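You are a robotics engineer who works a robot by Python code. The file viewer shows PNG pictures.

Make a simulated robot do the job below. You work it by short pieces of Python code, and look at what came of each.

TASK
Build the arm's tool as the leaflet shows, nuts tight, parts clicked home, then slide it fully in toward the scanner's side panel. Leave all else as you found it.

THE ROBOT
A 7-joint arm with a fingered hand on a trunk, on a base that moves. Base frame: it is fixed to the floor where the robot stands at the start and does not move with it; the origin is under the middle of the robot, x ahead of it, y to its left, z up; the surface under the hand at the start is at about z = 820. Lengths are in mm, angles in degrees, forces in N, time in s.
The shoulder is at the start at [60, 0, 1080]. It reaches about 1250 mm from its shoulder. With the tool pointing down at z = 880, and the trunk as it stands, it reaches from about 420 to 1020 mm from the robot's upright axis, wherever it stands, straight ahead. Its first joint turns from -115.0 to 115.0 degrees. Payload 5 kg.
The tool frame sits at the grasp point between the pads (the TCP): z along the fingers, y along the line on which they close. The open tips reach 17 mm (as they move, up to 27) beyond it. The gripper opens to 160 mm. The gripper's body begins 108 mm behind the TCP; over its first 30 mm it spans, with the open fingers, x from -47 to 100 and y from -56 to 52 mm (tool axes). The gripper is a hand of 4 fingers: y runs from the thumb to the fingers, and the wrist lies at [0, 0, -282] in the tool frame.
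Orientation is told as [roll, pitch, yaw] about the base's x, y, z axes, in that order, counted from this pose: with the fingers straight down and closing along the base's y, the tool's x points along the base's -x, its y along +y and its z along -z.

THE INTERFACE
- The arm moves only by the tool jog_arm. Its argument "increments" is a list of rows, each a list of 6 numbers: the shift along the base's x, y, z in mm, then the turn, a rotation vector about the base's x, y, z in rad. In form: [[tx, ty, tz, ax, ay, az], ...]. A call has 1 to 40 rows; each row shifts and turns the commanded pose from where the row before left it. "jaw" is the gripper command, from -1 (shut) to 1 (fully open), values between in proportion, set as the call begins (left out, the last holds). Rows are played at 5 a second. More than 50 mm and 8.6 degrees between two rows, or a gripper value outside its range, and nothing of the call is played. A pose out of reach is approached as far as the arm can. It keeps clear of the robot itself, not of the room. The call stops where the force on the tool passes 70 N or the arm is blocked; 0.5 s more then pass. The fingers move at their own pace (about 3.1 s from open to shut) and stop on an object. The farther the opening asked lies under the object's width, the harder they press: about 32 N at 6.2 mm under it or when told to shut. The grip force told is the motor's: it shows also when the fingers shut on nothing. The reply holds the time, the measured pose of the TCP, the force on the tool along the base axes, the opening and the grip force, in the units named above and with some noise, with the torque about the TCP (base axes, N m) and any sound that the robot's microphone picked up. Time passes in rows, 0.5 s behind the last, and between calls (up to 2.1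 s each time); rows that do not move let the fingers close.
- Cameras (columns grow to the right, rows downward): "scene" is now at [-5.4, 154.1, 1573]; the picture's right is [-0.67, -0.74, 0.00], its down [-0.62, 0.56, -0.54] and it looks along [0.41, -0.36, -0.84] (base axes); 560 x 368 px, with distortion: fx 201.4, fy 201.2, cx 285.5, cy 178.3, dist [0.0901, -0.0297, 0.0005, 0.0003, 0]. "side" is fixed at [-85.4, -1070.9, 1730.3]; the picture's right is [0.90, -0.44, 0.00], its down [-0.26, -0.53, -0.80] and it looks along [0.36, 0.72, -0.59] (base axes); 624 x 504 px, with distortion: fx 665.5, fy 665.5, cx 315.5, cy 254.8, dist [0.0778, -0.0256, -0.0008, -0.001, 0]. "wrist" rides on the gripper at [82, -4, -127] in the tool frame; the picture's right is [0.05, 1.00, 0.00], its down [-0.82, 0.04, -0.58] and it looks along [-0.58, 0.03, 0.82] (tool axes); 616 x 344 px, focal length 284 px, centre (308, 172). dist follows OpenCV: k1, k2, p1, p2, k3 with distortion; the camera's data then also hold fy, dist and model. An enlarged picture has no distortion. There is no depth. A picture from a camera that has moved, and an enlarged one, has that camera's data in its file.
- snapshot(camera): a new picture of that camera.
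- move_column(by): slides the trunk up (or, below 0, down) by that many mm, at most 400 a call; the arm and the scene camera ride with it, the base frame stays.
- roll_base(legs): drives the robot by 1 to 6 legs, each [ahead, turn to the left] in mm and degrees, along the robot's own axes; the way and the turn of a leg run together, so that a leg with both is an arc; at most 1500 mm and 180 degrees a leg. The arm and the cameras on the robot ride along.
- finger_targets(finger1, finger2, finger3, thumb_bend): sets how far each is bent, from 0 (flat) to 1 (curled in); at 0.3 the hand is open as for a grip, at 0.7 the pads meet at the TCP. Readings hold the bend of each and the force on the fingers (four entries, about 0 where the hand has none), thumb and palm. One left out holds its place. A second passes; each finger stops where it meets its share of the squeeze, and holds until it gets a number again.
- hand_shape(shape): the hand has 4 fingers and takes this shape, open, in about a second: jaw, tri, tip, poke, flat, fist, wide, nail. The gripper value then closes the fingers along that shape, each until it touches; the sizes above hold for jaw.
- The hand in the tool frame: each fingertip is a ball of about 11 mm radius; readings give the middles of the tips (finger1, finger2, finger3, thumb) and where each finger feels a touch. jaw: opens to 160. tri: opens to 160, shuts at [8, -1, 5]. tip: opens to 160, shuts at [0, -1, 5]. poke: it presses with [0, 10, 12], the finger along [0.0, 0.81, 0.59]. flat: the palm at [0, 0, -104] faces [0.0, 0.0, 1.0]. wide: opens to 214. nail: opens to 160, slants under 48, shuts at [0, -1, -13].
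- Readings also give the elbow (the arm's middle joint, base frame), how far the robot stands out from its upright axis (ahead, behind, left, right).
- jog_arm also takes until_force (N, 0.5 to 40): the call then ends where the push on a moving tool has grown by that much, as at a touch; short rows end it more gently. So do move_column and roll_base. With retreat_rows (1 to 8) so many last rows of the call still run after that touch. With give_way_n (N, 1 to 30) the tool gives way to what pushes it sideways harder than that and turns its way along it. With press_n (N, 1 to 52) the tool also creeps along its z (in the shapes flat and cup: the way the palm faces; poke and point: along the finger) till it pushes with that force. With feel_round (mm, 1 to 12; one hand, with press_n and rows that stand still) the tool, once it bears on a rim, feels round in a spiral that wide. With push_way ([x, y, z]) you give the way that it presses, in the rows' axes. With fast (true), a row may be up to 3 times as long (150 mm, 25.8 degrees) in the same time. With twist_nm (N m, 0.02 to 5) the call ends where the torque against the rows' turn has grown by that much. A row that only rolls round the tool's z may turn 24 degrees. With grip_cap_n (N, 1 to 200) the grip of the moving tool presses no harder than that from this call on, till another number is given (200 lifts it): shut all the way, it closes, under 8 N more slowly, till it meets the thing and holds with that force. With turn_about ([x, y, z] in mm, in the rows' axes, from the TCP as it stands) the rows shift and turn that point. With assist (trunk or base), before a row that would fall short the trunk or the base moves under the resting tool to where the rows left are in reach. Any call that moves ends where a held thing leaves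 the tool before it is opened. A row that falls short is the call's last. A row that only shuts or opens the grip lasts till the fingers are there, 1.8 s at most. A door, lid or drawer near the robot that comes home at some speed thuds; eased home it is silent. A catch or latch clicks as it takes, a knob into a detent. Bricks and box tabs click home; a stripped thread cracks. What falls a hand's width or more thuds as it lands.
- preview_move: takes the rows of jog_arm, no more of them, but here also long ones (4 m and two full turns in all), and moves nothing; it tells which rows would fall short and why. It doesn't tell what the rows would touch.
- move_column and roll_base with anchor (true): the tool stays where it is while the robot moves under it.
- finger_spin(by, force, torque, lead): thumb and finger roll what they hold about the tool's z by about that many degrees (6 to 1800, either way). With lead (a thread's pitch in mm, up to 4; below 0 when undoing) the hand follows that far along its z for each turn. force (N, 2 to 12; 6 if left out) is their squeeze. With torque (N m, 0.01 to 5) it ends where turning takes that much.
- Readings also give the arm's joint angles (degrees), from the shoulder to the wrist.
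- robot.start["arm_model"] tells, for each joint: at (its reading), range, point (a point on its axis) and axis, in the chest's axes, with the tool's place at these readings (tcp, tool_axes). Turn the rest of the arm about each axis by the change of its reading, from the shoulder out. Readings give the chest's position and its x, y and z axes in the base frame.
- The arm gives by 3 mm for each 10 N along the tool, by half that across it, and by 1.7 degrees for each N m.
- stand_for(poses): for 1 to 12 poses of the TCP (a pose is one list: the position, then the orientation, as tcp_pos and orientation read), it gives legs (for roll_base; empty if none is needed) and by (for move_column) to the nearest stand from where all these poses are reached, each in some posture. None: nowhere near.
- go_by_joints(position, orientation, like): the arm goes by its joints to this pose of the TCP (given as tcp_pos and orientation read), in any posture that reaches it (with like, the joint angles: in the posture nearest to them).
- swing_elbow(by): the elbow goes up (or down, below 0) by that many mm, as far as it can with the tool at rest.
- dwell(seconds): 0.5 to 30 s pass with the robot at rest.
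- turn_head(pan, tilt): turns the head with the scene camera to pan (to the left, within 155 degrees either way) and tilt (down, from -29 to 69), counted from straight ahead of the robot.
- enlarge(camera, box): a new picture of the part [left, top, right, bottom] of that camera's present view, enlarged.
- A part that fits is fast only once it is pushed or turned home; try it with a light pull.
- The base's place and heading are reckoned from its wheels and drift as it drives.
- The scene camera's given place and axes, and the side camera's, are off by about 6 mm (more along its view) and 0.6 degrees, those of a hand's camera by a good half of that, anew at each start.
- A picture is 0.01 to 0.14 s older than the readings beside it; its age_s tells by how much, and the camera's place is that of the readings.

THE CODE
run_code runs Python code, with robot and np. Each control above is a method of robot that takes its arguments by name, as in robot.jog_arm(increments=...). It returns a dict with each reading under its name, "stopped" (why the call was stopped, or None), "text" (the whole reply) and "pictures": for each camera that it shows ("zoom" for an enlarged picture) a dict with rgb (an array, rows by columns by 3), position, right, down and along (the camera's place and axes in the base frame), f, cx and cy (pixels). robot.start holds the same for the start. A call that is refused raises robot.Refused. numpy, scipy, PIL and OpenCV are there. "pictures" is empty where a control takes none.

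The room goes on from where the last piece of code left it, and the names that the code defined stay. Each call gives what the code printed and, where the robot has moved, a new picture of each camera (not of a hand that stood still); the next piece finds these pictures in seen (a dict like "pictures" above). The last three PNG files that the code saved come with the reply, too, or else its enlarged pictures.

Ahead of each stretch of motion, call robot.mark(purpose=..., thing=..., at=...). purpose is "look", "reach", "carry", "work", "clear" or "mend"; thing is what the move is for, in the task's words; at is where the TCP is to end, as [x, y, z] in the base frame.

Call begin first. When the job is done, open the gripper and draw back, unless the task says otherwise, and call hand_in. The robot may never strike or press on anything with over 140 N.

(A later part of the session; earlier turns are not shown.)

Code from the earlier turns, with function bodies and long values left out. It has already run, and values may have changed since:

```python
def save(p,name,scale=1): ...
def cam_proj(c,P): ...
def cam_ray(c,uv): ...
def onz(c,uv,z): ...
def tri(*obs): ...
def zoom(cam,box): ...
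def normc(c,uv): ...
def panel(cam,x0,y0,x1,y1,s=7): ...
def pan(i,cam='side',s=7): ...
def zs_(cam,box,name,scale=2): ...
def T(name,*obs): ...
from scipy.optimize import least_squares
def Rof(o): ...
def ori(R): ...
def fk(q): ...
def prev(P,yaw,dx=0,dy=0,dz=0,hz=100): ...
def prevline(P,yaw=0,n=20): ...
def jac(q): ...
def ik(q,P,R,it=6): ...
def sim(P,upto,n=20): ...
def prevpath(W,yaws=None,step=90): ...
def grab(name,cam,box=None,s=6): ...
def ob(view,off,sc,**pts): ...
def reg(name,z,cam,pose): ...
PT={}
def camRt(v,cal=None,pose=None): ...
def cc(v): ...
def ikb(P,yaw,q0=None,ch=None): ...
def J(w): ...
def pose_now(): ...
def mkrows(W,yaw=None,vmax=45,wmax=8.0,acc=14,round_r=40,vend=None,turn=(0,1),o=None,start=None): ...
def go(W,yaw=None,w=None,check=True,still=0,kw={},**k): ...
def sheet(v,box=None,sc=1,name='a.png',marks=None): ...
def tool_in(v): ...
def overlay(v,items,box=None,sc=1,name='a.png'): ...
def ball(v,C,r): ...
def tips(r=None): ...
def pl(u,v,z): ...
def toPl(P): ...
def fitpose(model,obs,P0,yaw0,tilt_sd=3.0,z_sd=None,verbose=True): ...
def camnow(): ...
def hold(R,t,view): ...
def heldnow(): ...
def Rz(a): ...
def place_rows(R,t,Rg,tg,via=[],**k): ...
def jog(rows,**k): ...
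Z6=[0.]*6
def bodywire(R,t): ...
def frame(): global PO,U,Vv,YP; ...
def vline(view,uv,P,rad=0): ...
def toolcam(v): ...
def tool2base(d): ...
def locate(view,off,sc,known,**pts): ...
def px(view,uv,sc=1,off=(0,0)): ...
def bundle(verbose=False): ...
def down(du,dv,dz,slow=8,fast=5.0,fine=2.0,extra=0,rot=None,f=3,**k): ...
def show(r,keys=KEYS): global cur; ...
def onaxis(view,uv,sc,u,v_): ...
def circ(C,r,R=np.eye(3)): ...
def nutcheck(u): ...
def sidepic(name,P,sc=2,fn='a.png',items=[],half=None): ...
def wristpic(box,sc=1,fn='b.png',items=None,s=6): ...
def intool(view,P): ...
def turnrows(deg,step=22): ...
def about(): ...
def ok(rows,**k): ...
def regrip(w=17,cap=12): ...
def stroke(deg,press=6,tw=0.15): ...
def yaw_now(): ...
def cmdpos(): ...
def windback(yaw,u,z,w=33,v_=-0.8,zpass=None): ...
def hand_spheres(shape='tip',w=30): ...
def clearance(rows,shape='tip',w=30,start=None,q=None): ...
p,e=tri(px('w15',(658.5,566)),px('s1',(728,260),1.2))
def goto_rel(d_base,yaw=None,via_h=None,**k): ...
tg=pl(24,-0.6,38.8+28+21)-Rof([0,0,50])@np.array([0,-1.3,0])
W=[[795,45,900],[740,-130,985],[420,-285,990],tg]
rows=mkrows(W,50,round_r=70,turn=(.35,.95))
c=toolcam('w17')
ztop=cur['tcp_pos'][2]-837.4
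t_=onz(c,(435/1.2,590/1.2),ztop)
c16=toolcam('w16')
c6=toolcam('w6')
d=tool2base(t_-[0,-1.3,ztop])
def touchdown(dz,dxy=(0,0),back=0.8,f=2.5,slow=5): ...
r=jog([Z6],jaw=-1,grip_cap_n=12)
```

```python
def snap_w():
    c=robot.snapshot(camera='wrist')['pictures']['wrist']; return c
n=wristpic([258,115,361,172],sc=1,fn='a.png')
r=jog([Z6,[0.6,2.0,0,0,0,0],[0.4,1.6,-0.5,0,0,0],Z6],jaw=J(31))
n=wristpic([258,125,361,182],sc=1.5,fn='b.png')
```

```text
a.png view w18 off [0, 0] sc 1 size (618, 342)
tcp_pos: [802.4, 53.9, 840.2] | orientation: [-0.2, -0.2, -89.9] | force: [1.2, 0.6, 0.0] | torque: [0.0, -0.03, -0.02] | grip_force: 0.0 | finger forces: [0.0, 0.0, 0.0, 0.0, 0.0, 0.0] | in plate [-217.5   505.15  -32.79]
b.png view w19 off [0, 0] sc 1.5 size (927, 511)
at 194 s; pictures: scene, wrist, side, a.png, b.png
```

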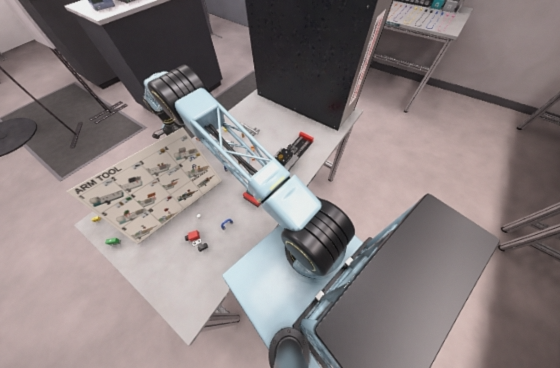

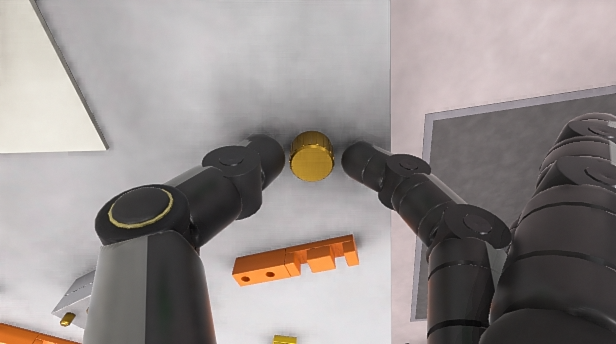

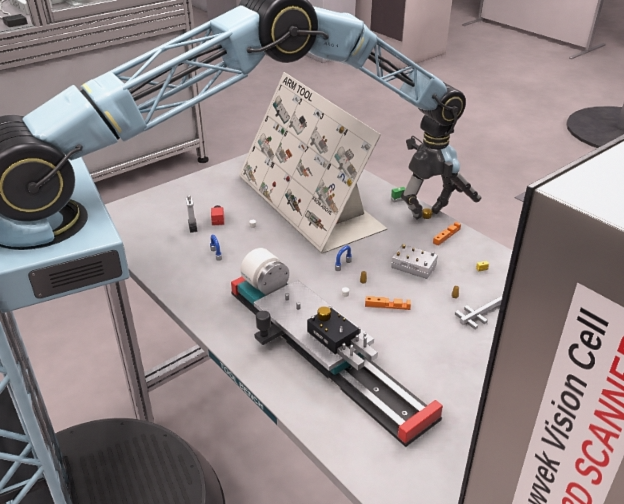

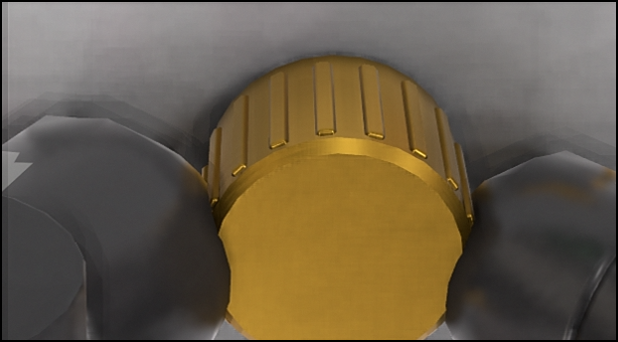

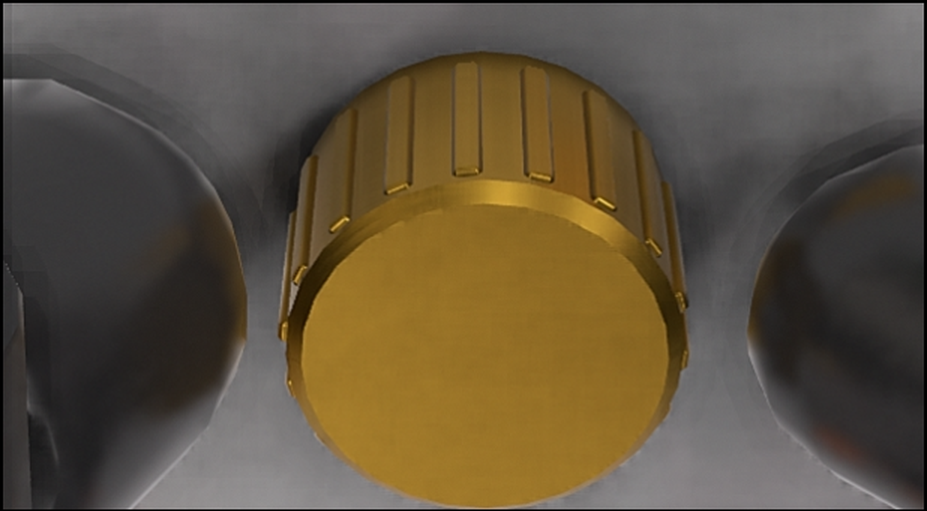

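```python
r=jog([[0,-2.2,-0.3,0,0,0],[0,-1.4,-0.3,0,0,0]])
n=wristpic([258,125,361,182],sc=1.5,fn='a.png')
```

```text
tcp_pos: [802.2, 50.4, 838.9] | orientation: [-0.3, -0.1, -89.9] | force: [0.6, 0.2, 2.2] | torque: [-0.01, 0.08, -0.03] | grip_force: 0.1 | finger forces: [0.1, 0.1, 0.1, 0.0, 2.3, 0.0] | in plate [-214.14  504.16  -34.09]
  extra: {'touch': [None, None, None, [2.1, -31.7, 18.9]]}
a.png view w20 off [0, 0] sc 1.5 size (927, 511)
at 194 s; pictures: scene, wrist, side, a.png
```

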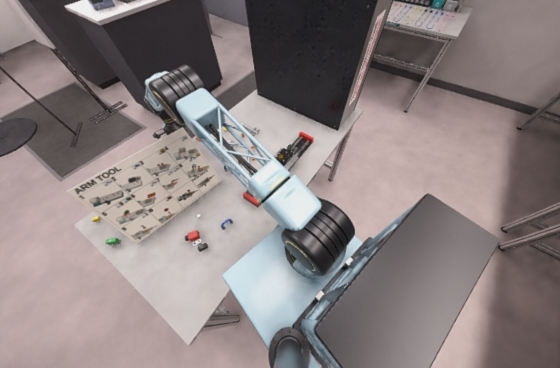

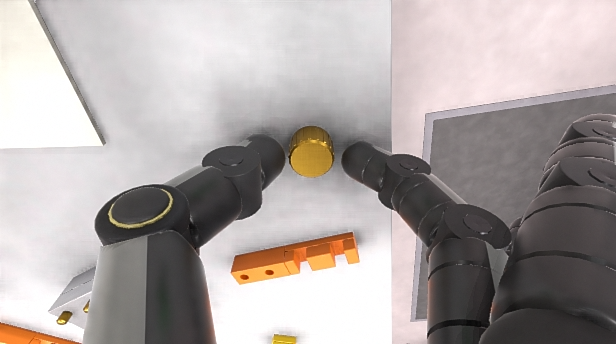

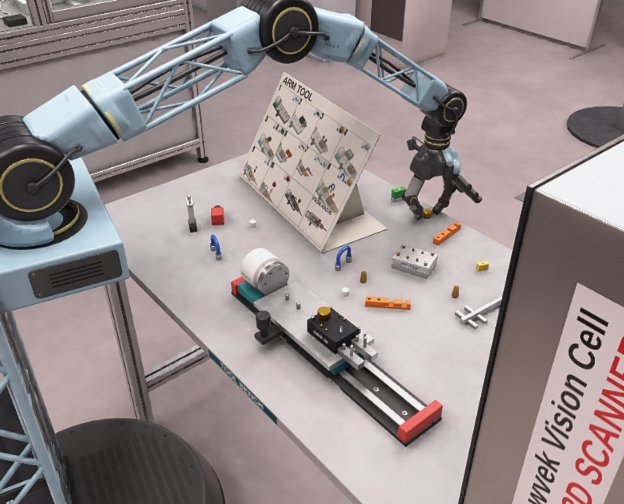

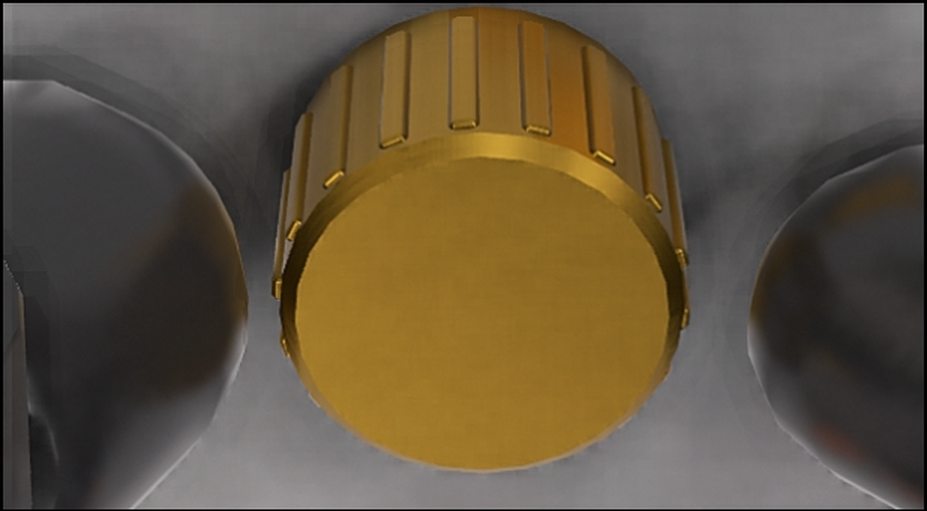

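```python
r=jog([[0,0.3,0.7,0,0,0],Z6,Z6,Z6,Z6],jaw=-1,grip_cap_n=12)
assert r['grip_force']>8
robot.mark(purpose='carry',thing='second brass nut',at=list(pl(24,0,55)))
tg=pl(24,-0.6,38.8+30+18.4)-Rof([0,0,50])@np.array([0,-1.3,0])
W=[[800,48,900],[740,-130,985],[420,-285,990],tg]
r=go(W,yaw=50,round_r=70,turn=(.35,.95),still=2,acc=10); print(cur['joint angles'],r.get('touch'))
n=wristpic([258,45,361,200],sc=1.0,fn='a.png')
sidepic('s8',pl(24,0,60),sc=2.5,half=(200,170),fn='b.png')
```

```text
tcp_pos: [802.1, 50.2, 838.6] | orientation: [-0.3, -0.2, -89.9] | force: [-0.8, -0.4, -0.2] | torque: [-0.02, 0.02, 0.0] | grip_force: 12.2 | finger forces: [0.1, 9.4, 0.0, 0.1, 9.8, 0.0] | in plate [-213.97  504.02  -34.39]
  extra: {'mean force': [-0.3, 0.02, 0.65], 'touch': [None, [1.7, 11.5, 4.8], None, [0.5, -12.8, 3.7]]}
tcp_pos: [364.7, -293.8, 960.3] | orientation: [0.4, 0.2, 50.1] | force: [0.4, 0.0, -1.0] | torque: [0.02, 0.01, 0.01] | grip_force: 11.7 | finger forces: [0.1, 9.2, 0.0, 0.0, 9.4, 0.0] | in plate [22.31  0.21 87.31]
  extra: {'mean force': [0.13, 0.34, -0.4], 'touch': [None, [1.7, 10.9, 4.6], None, [0.9, -13.6, 3.8]]}
[59.2, 30.2, 30.1, 123.8, -27.8, 33.1, -148.7] [None, [1.7, 10.9, 4.6], None, [0.9, -13.6, 3.8]]
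a.png view w21 off [0, 0] sc 1.0 size (618, 930)
b.png view s8 off [73, 94] sc 2.5 size (1000, 850)
at 202 s; pictures: scene, wrist, side, a.png, b.png
```

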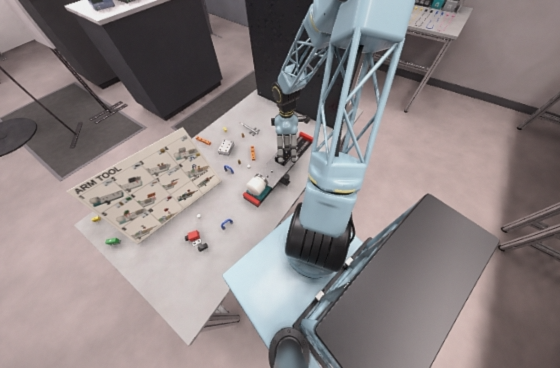

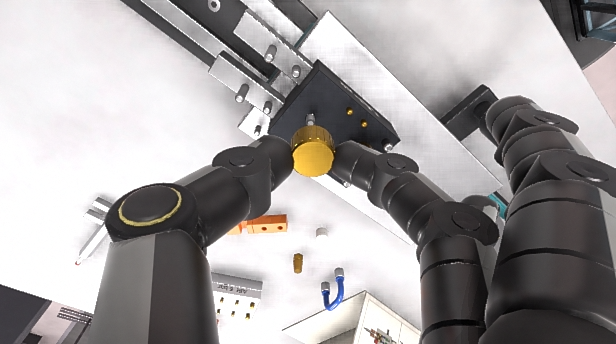

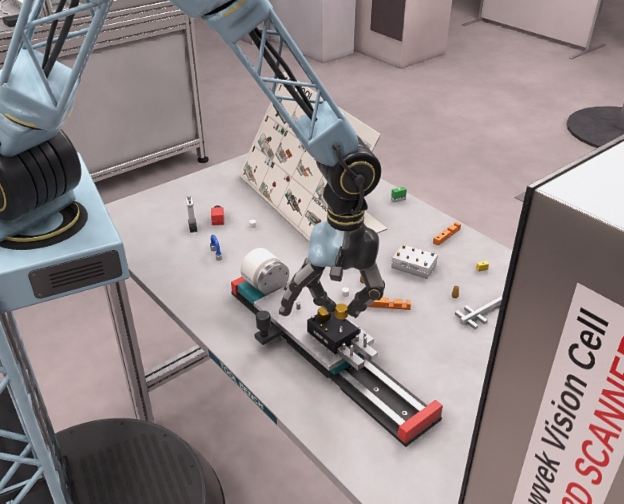

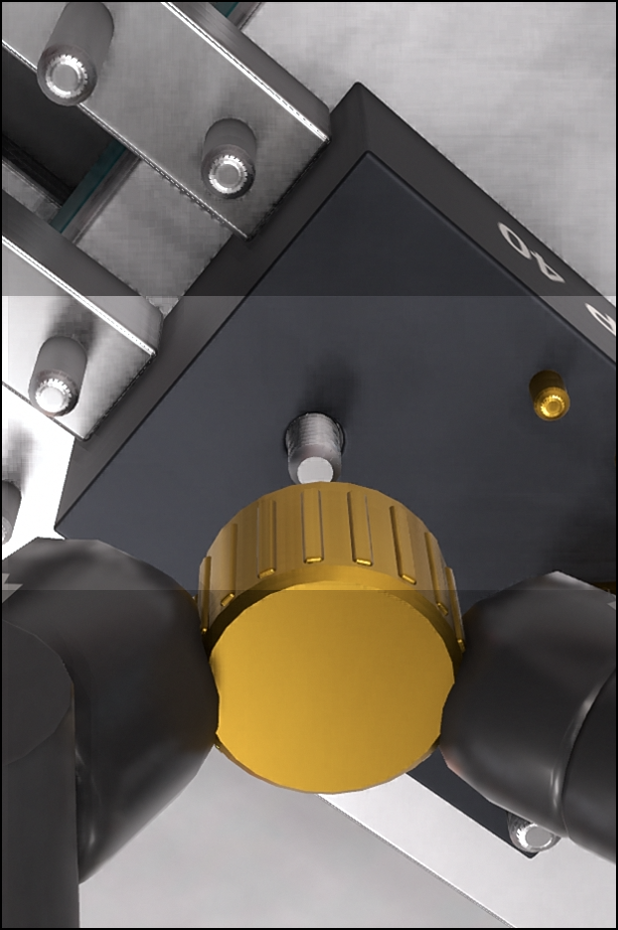

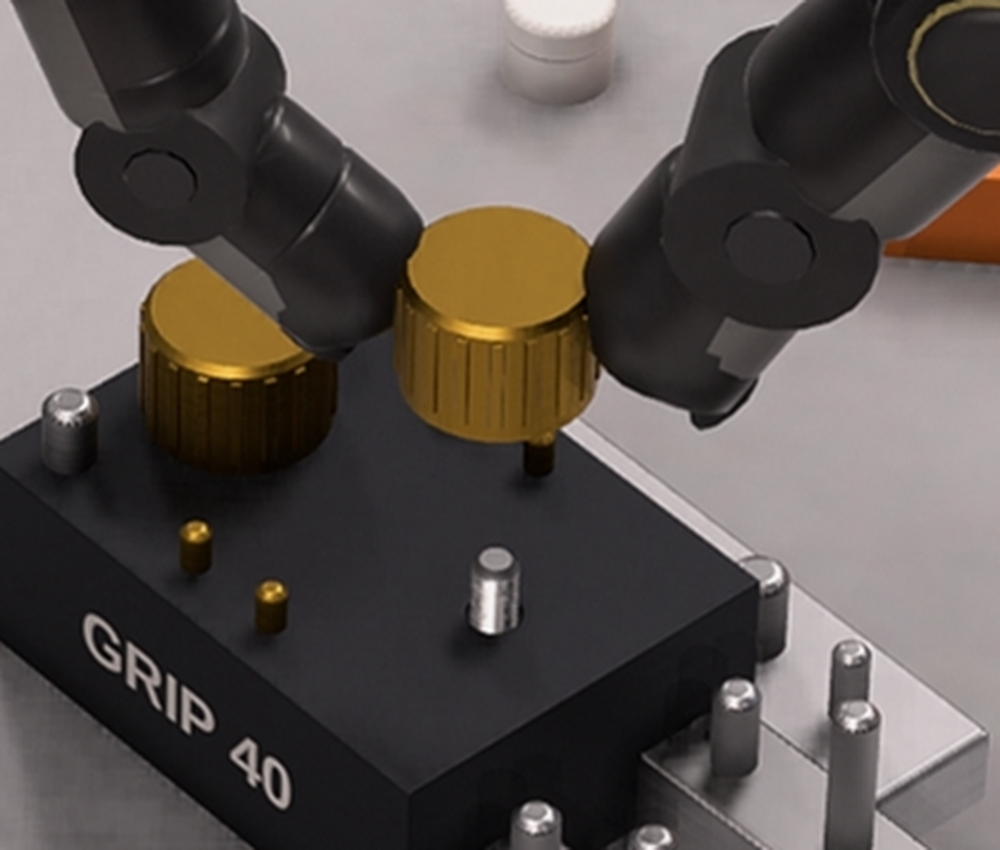

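```python
QM={k[2:]:toPl(PT[k]) for k in PT if k.startswith('q_')}
def fit2d(model,obs):
    L=[(cc(v),np.array([model[k] for k in d]),np.array([(off[0]+p[0]/sc,off[1]+p[1]/sc) for p in d.values()])) for v,off,sc,d in obs]
    def tr(x,M):
        Q=M@Rz(x[2]).T+[x[0],x[1],0]; return PO+Q@np.array([U,Vv,[0,0,1]])
    s=least_squares(lambda x:np.concatenate([(cam_proj(c,tr(x,M))-uv).ravel() for c,M,uv in L]),np.zeros(3))
    print('shift',s.x,'rms %.2f'%np.sqrt(np.mean(s.fun**2)))
    return {k:tr(s.x,np.array([model[k]]))[0] for k in model}
K=dict(PT)
B=fit2d(QM,[('s8',(73,94),2.5,dict(pN=(70,399),yN1=(196,527),yN2=(271,586),dF=(737,687),sF=(857,710),dN=(537,811),cFN=(408,792),cFF=(757,583)))])
K.update({'q_'+k:p for k,p in B.items()})
locate('w21',(0,0),1,K,stud2=(315,472),q_sN=(66,77),q_dN=(227,178),q_dF=(53,397),q_yN2=(552,406),q_cFN=(368,153))
p,e=tri(px('w21',(331,689)),px('s8',(498,264),2.5,(73,94))); a=toPl(p); print('nut top',a,e,'tool',intool('w21',p))
NT=intool('w21',p)
r=down(24-a[0],-0.06-a[1],a[2]-16.3-38.8,slow=4,extra=7,f=3,rot=[0,0,np.radians(-7)],turn_about=[float(x) for x in tool2base(NT*[1,1,0])])
sidepic('s7',pl(24,0,50),sc=3,half=(200,130),items=[(circ(pl(24,0,46.4),11),'red')])
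```

```text
shift [-0.08 -0.21  0.4 ] rms 0.55
cam fix [ 0.62  0.09 -0.04 -0.01 -0.02  0.01] res {'stud2': [0.1, 0.1], 'q_sN': [-0.1, 2.6], 'q_dN': [1.1, -1.6], 'q_dF': [-0.2, -0.1], 'q_yN2': [-0.3, 0.7], 'q_cFN': [-0.9, -1.7]}
nut top [25.5  -2.71 88.35] [0.0, 0.0] tool [ 2.62 -0.33 -0.29]
tcp_pos: [365.9, -293.8, 923.2] | orientation: [0.1, 0.1, 43.2] | force: [-1.7, 0.9, -1.7] | torque: [0.0, 0.01, -0.04] | grip_force: 12.1 | finger forces: [0.0, 9.8, 0.0, 0.0, 9.2, 0.0] | in plate [22.58  1.38 50.21]
STOPPED: stopped in row 12: the force on the tool changed by as much as was asked; the commanded po
  extra: {'touch': [None, [1.7, 11.6, 5.2], None, [0.9, -12.3, 3.2]]}
a.png view s7 off [72, 135] sc 3 size (1200, 780)
at 205 s; pictures: scene, wrist, side, a.png
```

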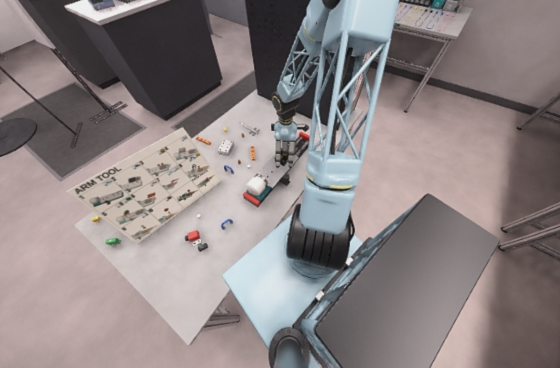

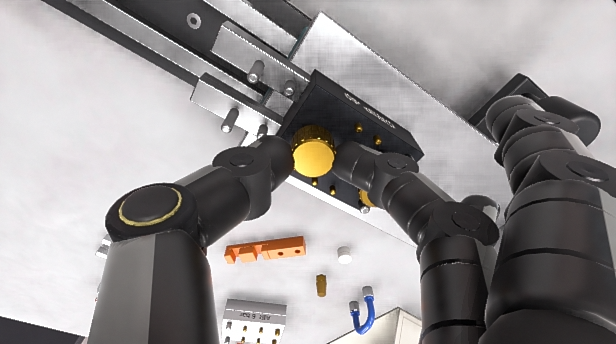

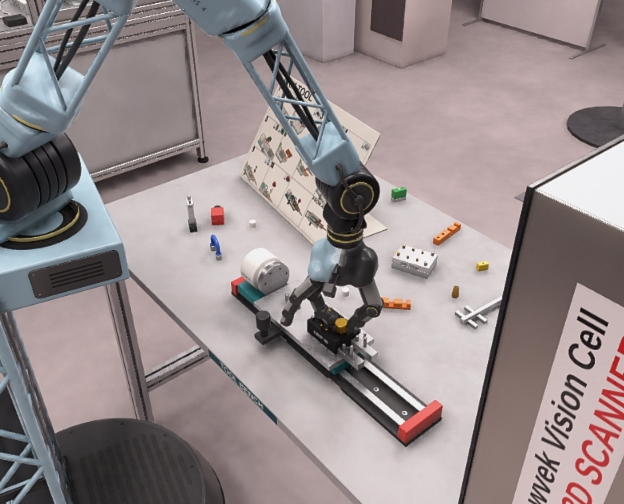

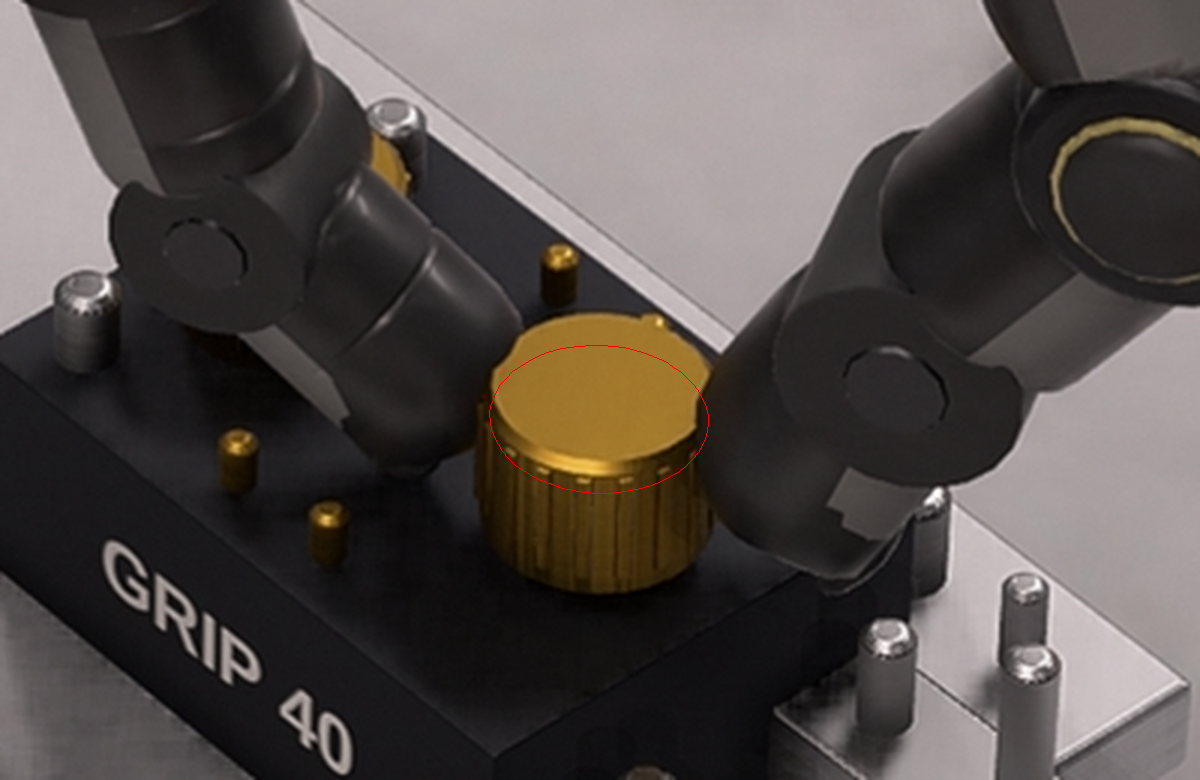

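```python
robot.mark(purpose='work',thing='second brass nut (screw tight)',at=list(pl(24,0,55)))
r=windback(52,24,55.0,w=31,v_=-0.7)
def stroke2(deg,tw=0.12,cap=8,**k):
    rows=[Z6]*3+turnrows(-deg); assert ok(rows)
    return jog(rows,turn_about=about(),twist_nm=tw,jaw=-1,grip_cap_n=cap,**k)
r=stroke2(380); print(cur['joint angles'])
sidepic('s7',pl(24,0,50),sc=2,half=(200,130),items=[(circ(pl(24,0,46.4),11),'red')])
```

```text
tcp_pos: [363.0, -294.7, 928.6] | orientation: [0.0, 0.3, 51.7] | force: [-0.1, -0.9, 0.4] | torque: [-0.05, 0.01, 0.01] | grip_force: 0.1 | finger forces: [0.0, 0.1, 0.1, 0.0, 0.0, 0.1] | in plate [22.81 -1.65 55.61]
tcp_pos: [363.2, -294.7, 928.2] | orientation: [0.3, 0.0, 31.4] | force: [2.4, -2.1, -0.4] | torque: [-0.02, -0.03, 0.04] | grip_force: 8.0 | finger forces: [0.0, 6.9, 0.0, 0.1, 9.2, 0.1] | in plate [22.85 -1.46 55.21]
  extra: {'touch': [None, [-0.1, 10.4, 6.8], None, [-0.4, -13.2, 5.4]]}
[-14.1, 49.8, -61.0, 124.3, 63.9, 48.2, 149.5]
a.png view s7 off [72, 135] sc 2 size (800, 520)
at 212 s; pictures: scene, wrist, side, a.png
```

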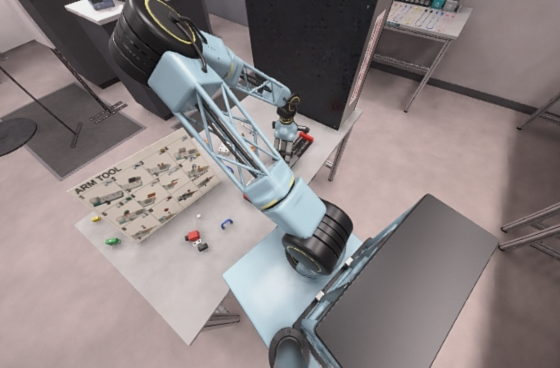

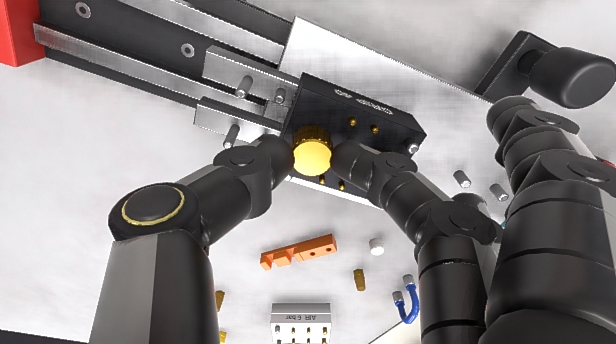

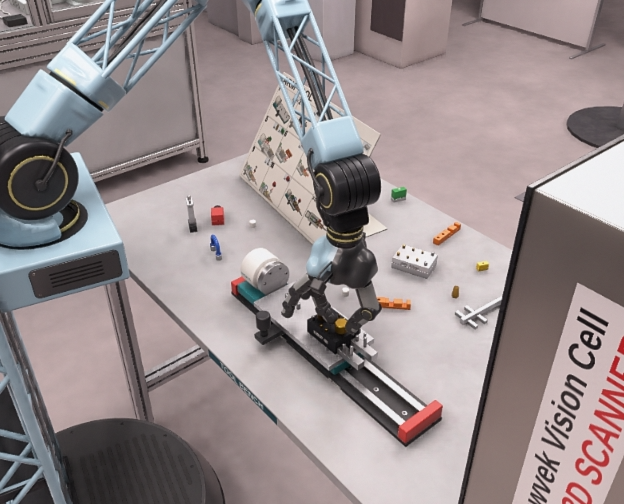

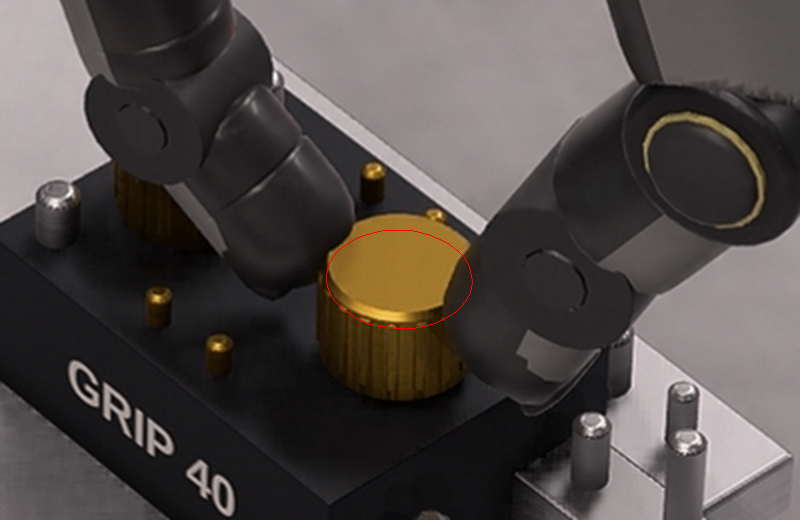

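```python
def windback(yaw,u,z,w=31,v_=-0.7,zpass=None):
    y0=yaw_now(); rows=turnrows(yaw-y0); n=len(rows)
    C=cmdpos()+tool2base([0,-1.3,0]); zp=z if zpass is None else zpass; d=pl(u,v_,zp)-C
    for i in range(n):
        rows[i][0]=d[0]/n; rows[i][1]=d[1]/n; rows[i][2]=min(d[2],0)/n
    up=max(d[2],0)
    rows=[[0,0,up/2,0,0,0]]*2+rows
    if zpass is not None: rows[-1][2]+=(z-zp)/2; rows+=[[0,0,(z-zp)/2,0,0,0]]
    return jog(rows,turn_about=about(),jaw=J(w))
for k in range(2):
    assert yaw_now()<-300
    r=windback(52,24,54.8,zpass=58.5); assert not r['stopped']
    r=stroke2(380)
    if r['stopped']: break
sidepic('s7',pl(24,0,50),sc=2,half=(200,130),items=[(circ(pl(24,0,46.4),11),'red')])
```

```text
tcp_pos: [363.3, -294.7, 927.3] | orientation: [0.1, 0.2, 52.5] | force: [-0.3, 0.1, 0.2] | torque: [0.01, 0.0, -0.03] | grip_force: 0.0 | finger forces: [0.0, 0.1, 0.0, 0.1, 0.0, 0.1] | in plate [22.87 -1.36 54.31]
tcp_pos: [363.3, -293.3, 927.8] | orientation: [0.2, 0.2, 32.0] | force: [-1.0, -0.6, 0.2] | torque: [-0.05, -0.05, 0.01] | grip_force: 7.6 | finger forces: [0.0, 7.5, 0.0, 0.0, 7.9, 0.1] | in plate [21.51 -1.04 54.81]
  extra: {'touch': [None, [0.4, 10.9, 7.1], None, [-0.2, -12.9, 7.0]]}
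tcp_pos: [362.9, -297.1, 926.2] | orientation: [0.4, 0.1, 52.3] | force: [0.2, -0.6, 0.4] | torque: [0.03, -0.04, 0.01] | grip_force: 0.0 | finger forces: [0.0, 0.6, 0.0, 0.1, 0.0, 0.1] | in plate [25.12 -2.29 53.21]
  extra: {'touch': [None, [4.9, 25.0, 19.4], None, None]}
tcp_pos: [364.1, -296.0, 927.9] | orientation: [0.0, 0.0, 32.0] | force: [-1.7, -0.3, 1.6] | torque: [0.06, -0.01, 0.02] | grip_force: 7.9 | finger forces: [0.0, 7.4, 0.1, 0.1, 6.1, 0.1] | in plate [24.32 -0.88 54.91]
  extra: {'touch': [None, [-0.8, 10.8, 8.0], None, [0.0, -11.1, 7.5]]}
a.png view s7 off [72, 135] sc 2 size (800, 520)
at 232 s; pictures: scene, wrist, side, a.png
```

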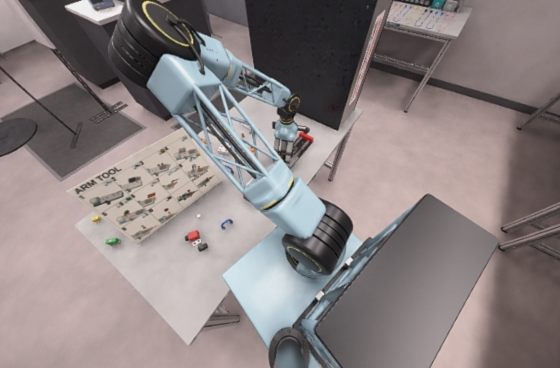

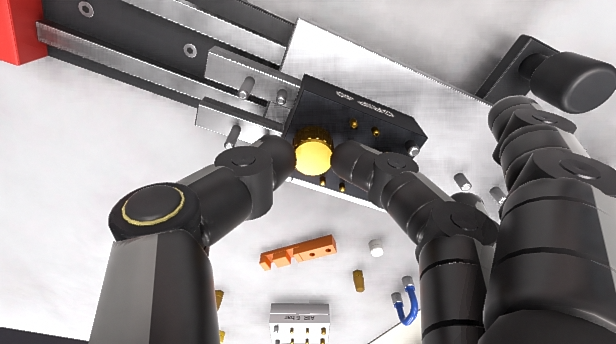

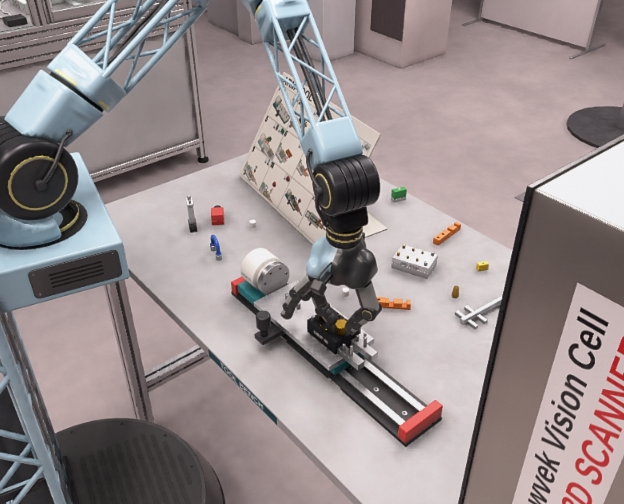

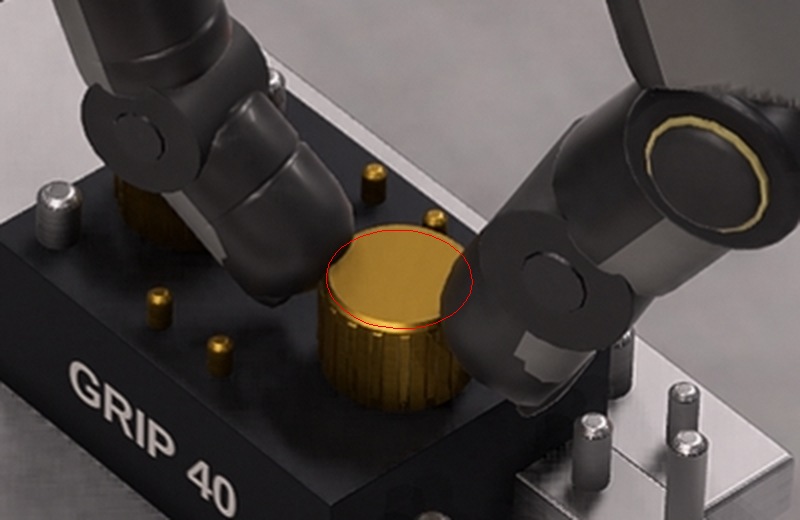

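```python
r=windback(55,24,55.3,zpass=59); assert not r['stopped']
r=stroke2(388,tw=0.1,cap=10)
sidepic('s7',pl(24,0,50),sc=3,half=(200,130),items=[(circ(pl(24,0,46.4),11),'red')])
```

```text
tcp_pos: [364.2, -293.4, 925.4] | orientation: [0.3, 0.1, 55.5] | force: [0.9, 0.0, -0.5] | torque: [-0.02, 0.01, -0.03] | grip_force: 0.3 | finger forces: [0.0, 0.0, 0.0, 0.0, 0.0, 0.0] | in plate [21.81 -0.19 52.41]
tcp_pos: [365.1, -293.6, 929.9] | orientation: [0.1, 0.0, 27.0] | force: [-1.6, 1.6, 3.6] | torque: [0.04, 0.0, 0.04] | grip_force: 5.3 | finger forces: [0.0, 4.9, 0.1, 0.0, 2.7, 0.1] | in plate [22.21  0.64 56.91]
  extra: {'touch': [None, [-0.6, 10.6, 10.6], None, [-0.1, -11.6, 10.6]]}
a.png view s7 off [72, 135] sc 3 size (1200, 780)
at 243 s; pictures: scene, wrist, side, a.png
```

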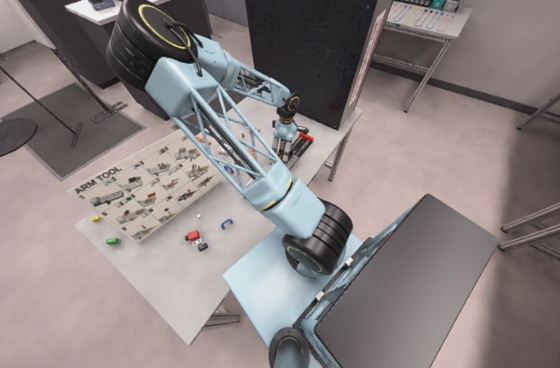

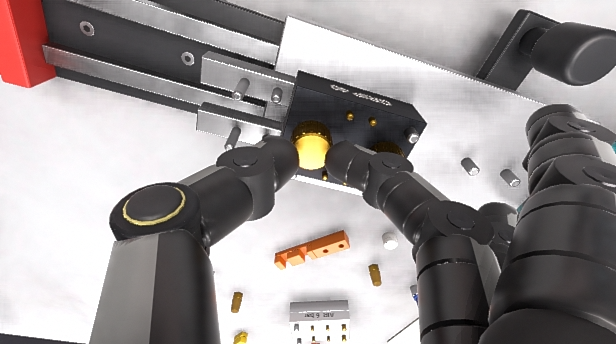

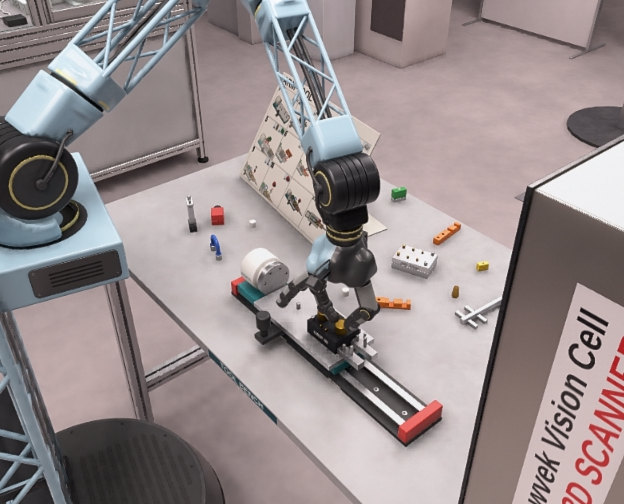

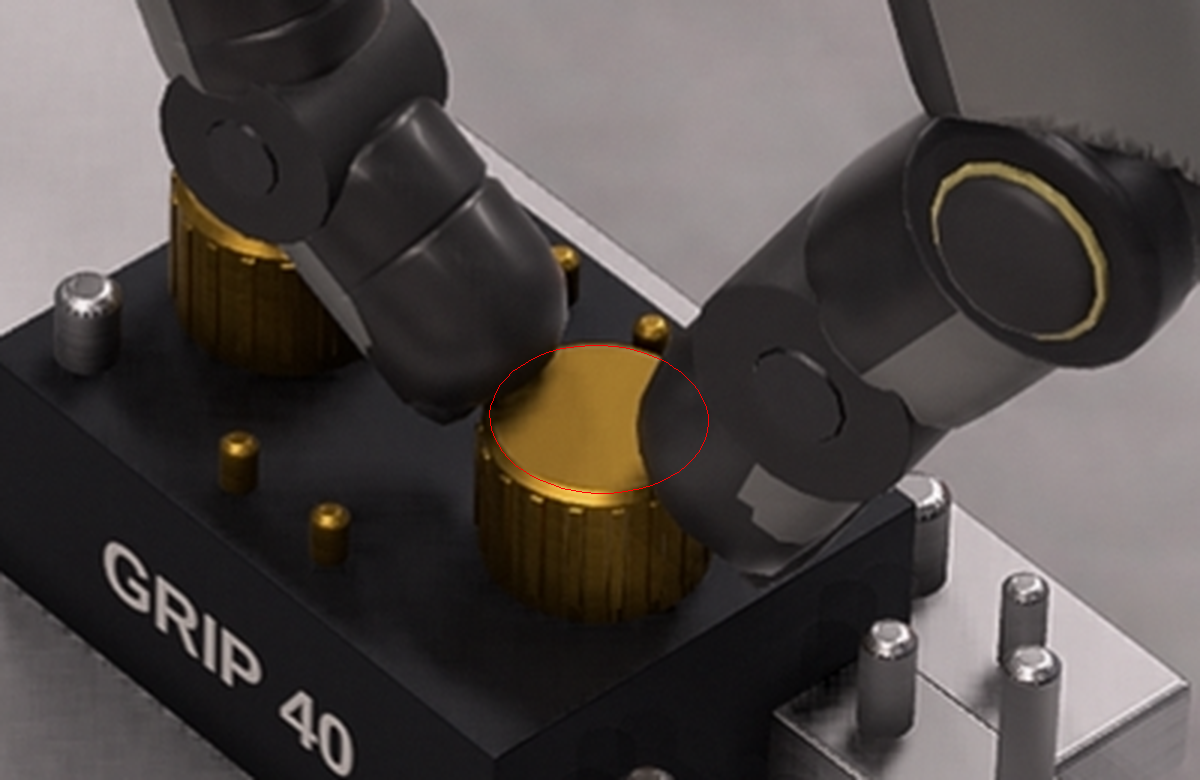

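```python
r=windback(-220,24,53.6,zpass=57)
r=jog([Z6]*3,jaw=-1,grip_cap_n=30)
n=wristpic([258,115,361,172],sc=1.0,fn='a.png')
r=jog([[0,0,0,0,0,np.radians(-4)]]*22,turn_about=about(),twist_nm=0.38,press_n=8)
n=wristpic([258,115,361,172],sc=1.0,fn='b.png')
```

```text
tcp_pos: [363.2, -297.4, 925.3] | orientation: [0.4, 0.0, 140.8] | force: [1.0, 0.5, 0.3] | torque: [0.04, -0.03, 0.01] | grip_force: 0.0 | finger forces: [0.1, 0.0, 0.0, 0.1, 0.8, 0.0] | in plate [25.48 -2.07 52.31]
  extra: {'touch': [None, None, None, [1.2, -32.4, 18.6]]}
tcp_pos: [363.1, -297.0, 925.1] | orientation: [0.1, 0.0, 140.4] | force: [0.6, 0.8, 3.0] | torque: [0.1, -0.08, 0.0] | grip_force: 5.3 | finger forces: [0.1, 4.1, 0.0, 0.0, 5.2, 0.0] | in plate [25.07 -2.08 52.11]
  extra: {'mean force': [0.2, 0.62, 2.26], 'touch': [None, [1.0, 8.7, 7.9], None, [1.3, -31.3, 18.7]]}
a.png view w22 off [0, 0] sc 1.0 size (618, 342)
tcp_pos: [358.8, -297.8, 919.2] | orientation: [0.3, 0.4, 52.7] | force: [-6.9, -5.8, 4.8] | torque: [0.0, 0.11, 0.14] | grip_force: 29.9 | finger forces: [0.0, 30.8, 0.0, 0.1, 24.0, 0.0] | in plate [24.88 -6.44 46.21]
  extra: {'touch': [None, [-2.0, 8.7, 4.8], None, [-3.4, -14.4, 2.7]]}
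b.png view w23 off [0, 0] sc 1.0 size (618, 342)
at 259 s; pictures: scene, wrist, side, a.png, b.png
```

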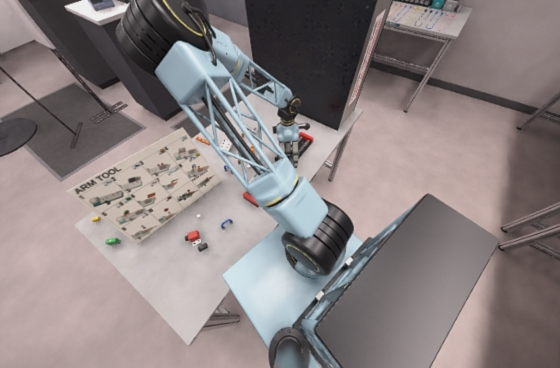

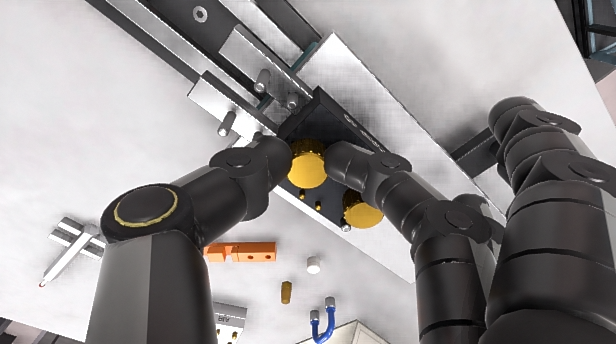

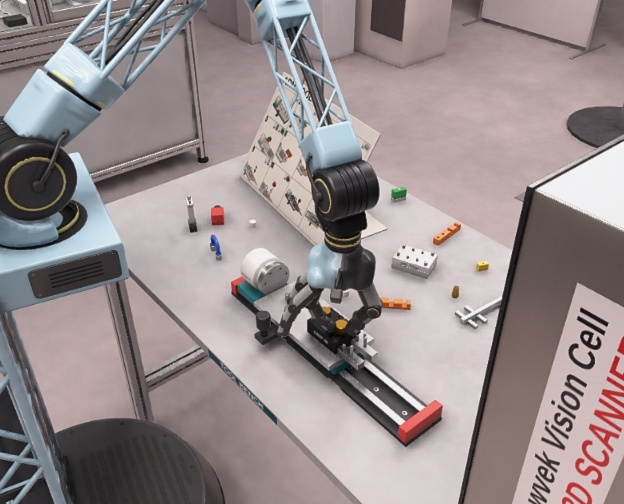

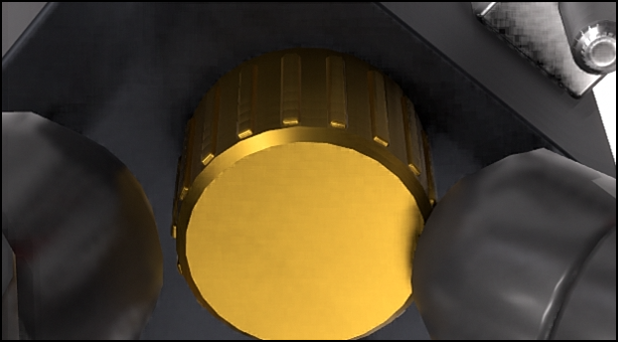

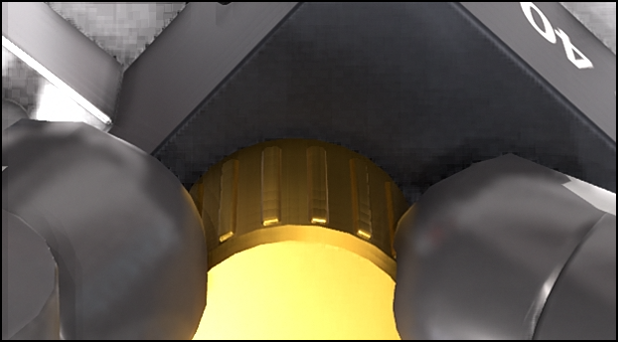

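```python
robot.mark(purpose='mend',thing='second brass nut (centre the grip to tighten)',at=list(pl(24,0,50)))
print(cur['joint angles'],yaw_now())
r=jog([Z6,Z6,[0,0,2,0,0,0]],jaw=J(35))
y0=yaw_now(); d=pl(24,-0.7,58)-(cmdpos()+tool2base([0,-1.3,0]))
rows=[[d[0]/3,d[1]/3,d[2]/3,0,0,0]]*3+turnrows(-246-y0,12)+[Z6]
r=jog(rows,turn_about=about(),jaw=J(32))
n=wristpic([258,75,361,185],sc=1.2,fn='a.png')
sidepic('s7',pl(24,0,50),sc=2,half=(200,130),items=[(circ(pl(24,0,46.4),11),'red')],fn='b.png')
```

```text
[-11.3, 47.6, -56.8, 124.5, 61.4, 44.3, 129.5] -307.3
tcp_pos: [362.4, -296.9, 923.0] | orientation: [0.3, 0.1, 52.4] | force: [2.9, -7.0, 10.8] | torque: [0.01, 0.2, 0.11] | grip_force: 0.1 | finger forces: [0.0, 12.7, 0.0, 0.1, 0.1, 0.0] | in plate [24.81 -2.73 50.01]
  extra: {'touch': [None, [3.3, 24.9, 15.9], None, None]}
tcp_pos: [362.2, -296.3, 930.9] | orientation: [0.5, 0.1, 114.3] | force: [0.0, -0.4, 1.0] | torque: [-0.02, 0.02, 0.02] | grip_force: 0.1 | finger forces: [0.1, 0.1, 0.0, 0.1, 0.0, 0.1] | in plate [24.18 -2.79 57.91]
a.png view w24 off [0, 0] sc 1.2 size (741, 792)
b.png view s7 off [72, 135] sc 2 size (800, 520)
at 264 s; pictures: scene, wrist, side, a.png, b.png
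```

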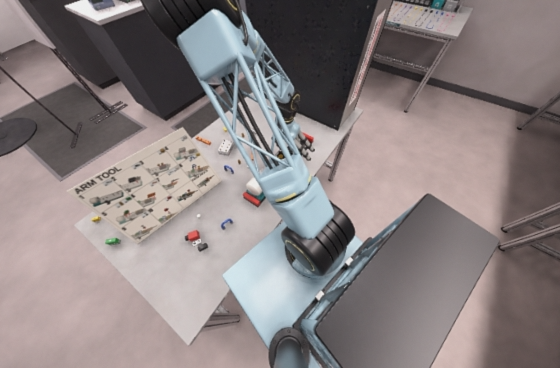

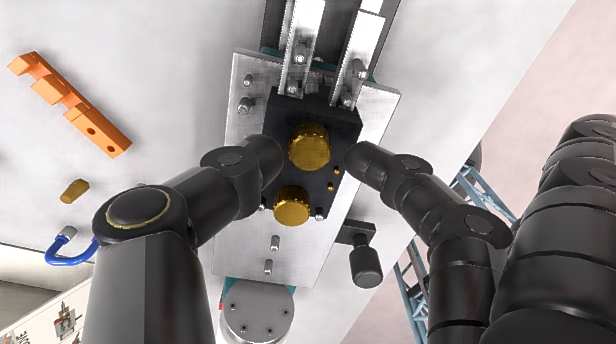

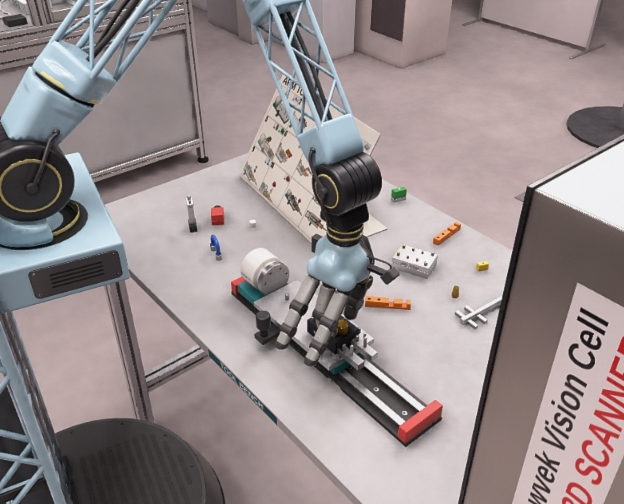

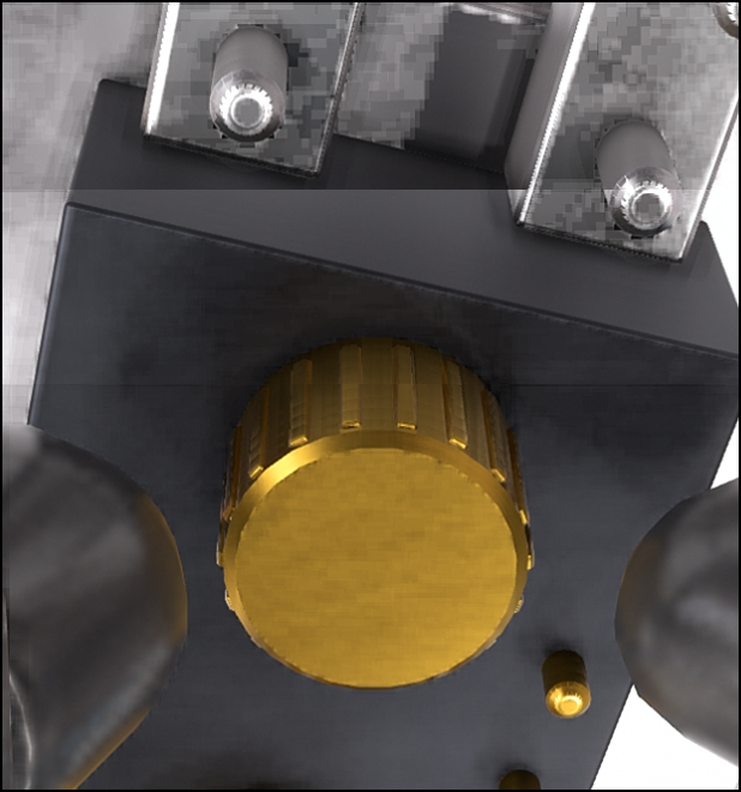

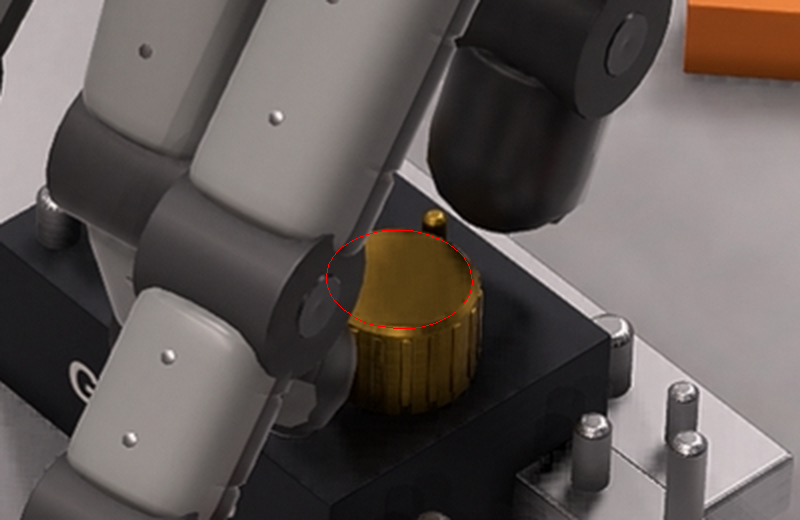

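```python
locate('w24',(0,0),1.2,K,q_dF=(246,110),q_dN=(646,206),q_yN2=(569,705),q_cFF=(66,205))
t_=intool('w24',pl(24,-0.06,46.4)); print(t_, onz(toolcam('w24'),(376/1.2,567/1.2),t_[2]))
d=tool2base(t_-[0,-1.3,3.4]); print(d)
r=jog([[d[0]/2,d[1]/2,d[2]*.1,0,0,0]]*2+[[0,0,d[2]*.8/3,0,0,0]]*3,until_force=3)
n=wristpic([258,125,361,182],sc=1.2,fn='a.png')
```

```text
cam fix [ 1.22 -0.46 -0.07 -0.02 -0.05 -0.01] res {'q_dF': [-1.0, -0.2], 'q_dN': [1.5, 0.6], 'q_yN2': [-0.2, -0.9], 'q_cFF': [-0.8, -0.1]}
[-0.36 -1.5  10.58] [-0.44 -1.63 10.58]
[-0.02  0.37 -7.18]
tcp_pos: [363.0, -295.0, 923.5] | orientation: [0.4, 0.1, 114.0] | force: [-0.4, 0.3, -0.2] | torque: [-0.01, -0.01, -0.02] | grip_force: 0.0 | finger forces: [0.1, 0.0, 0.1, 0.0, 0.0, 0.1] | in plate [23.1  -1.72 50.51]
a.png view w25 off [0, 0] sc 1.2 size (741, 409)
at 265 s; pictures: scene, wrist, side, a.png
```

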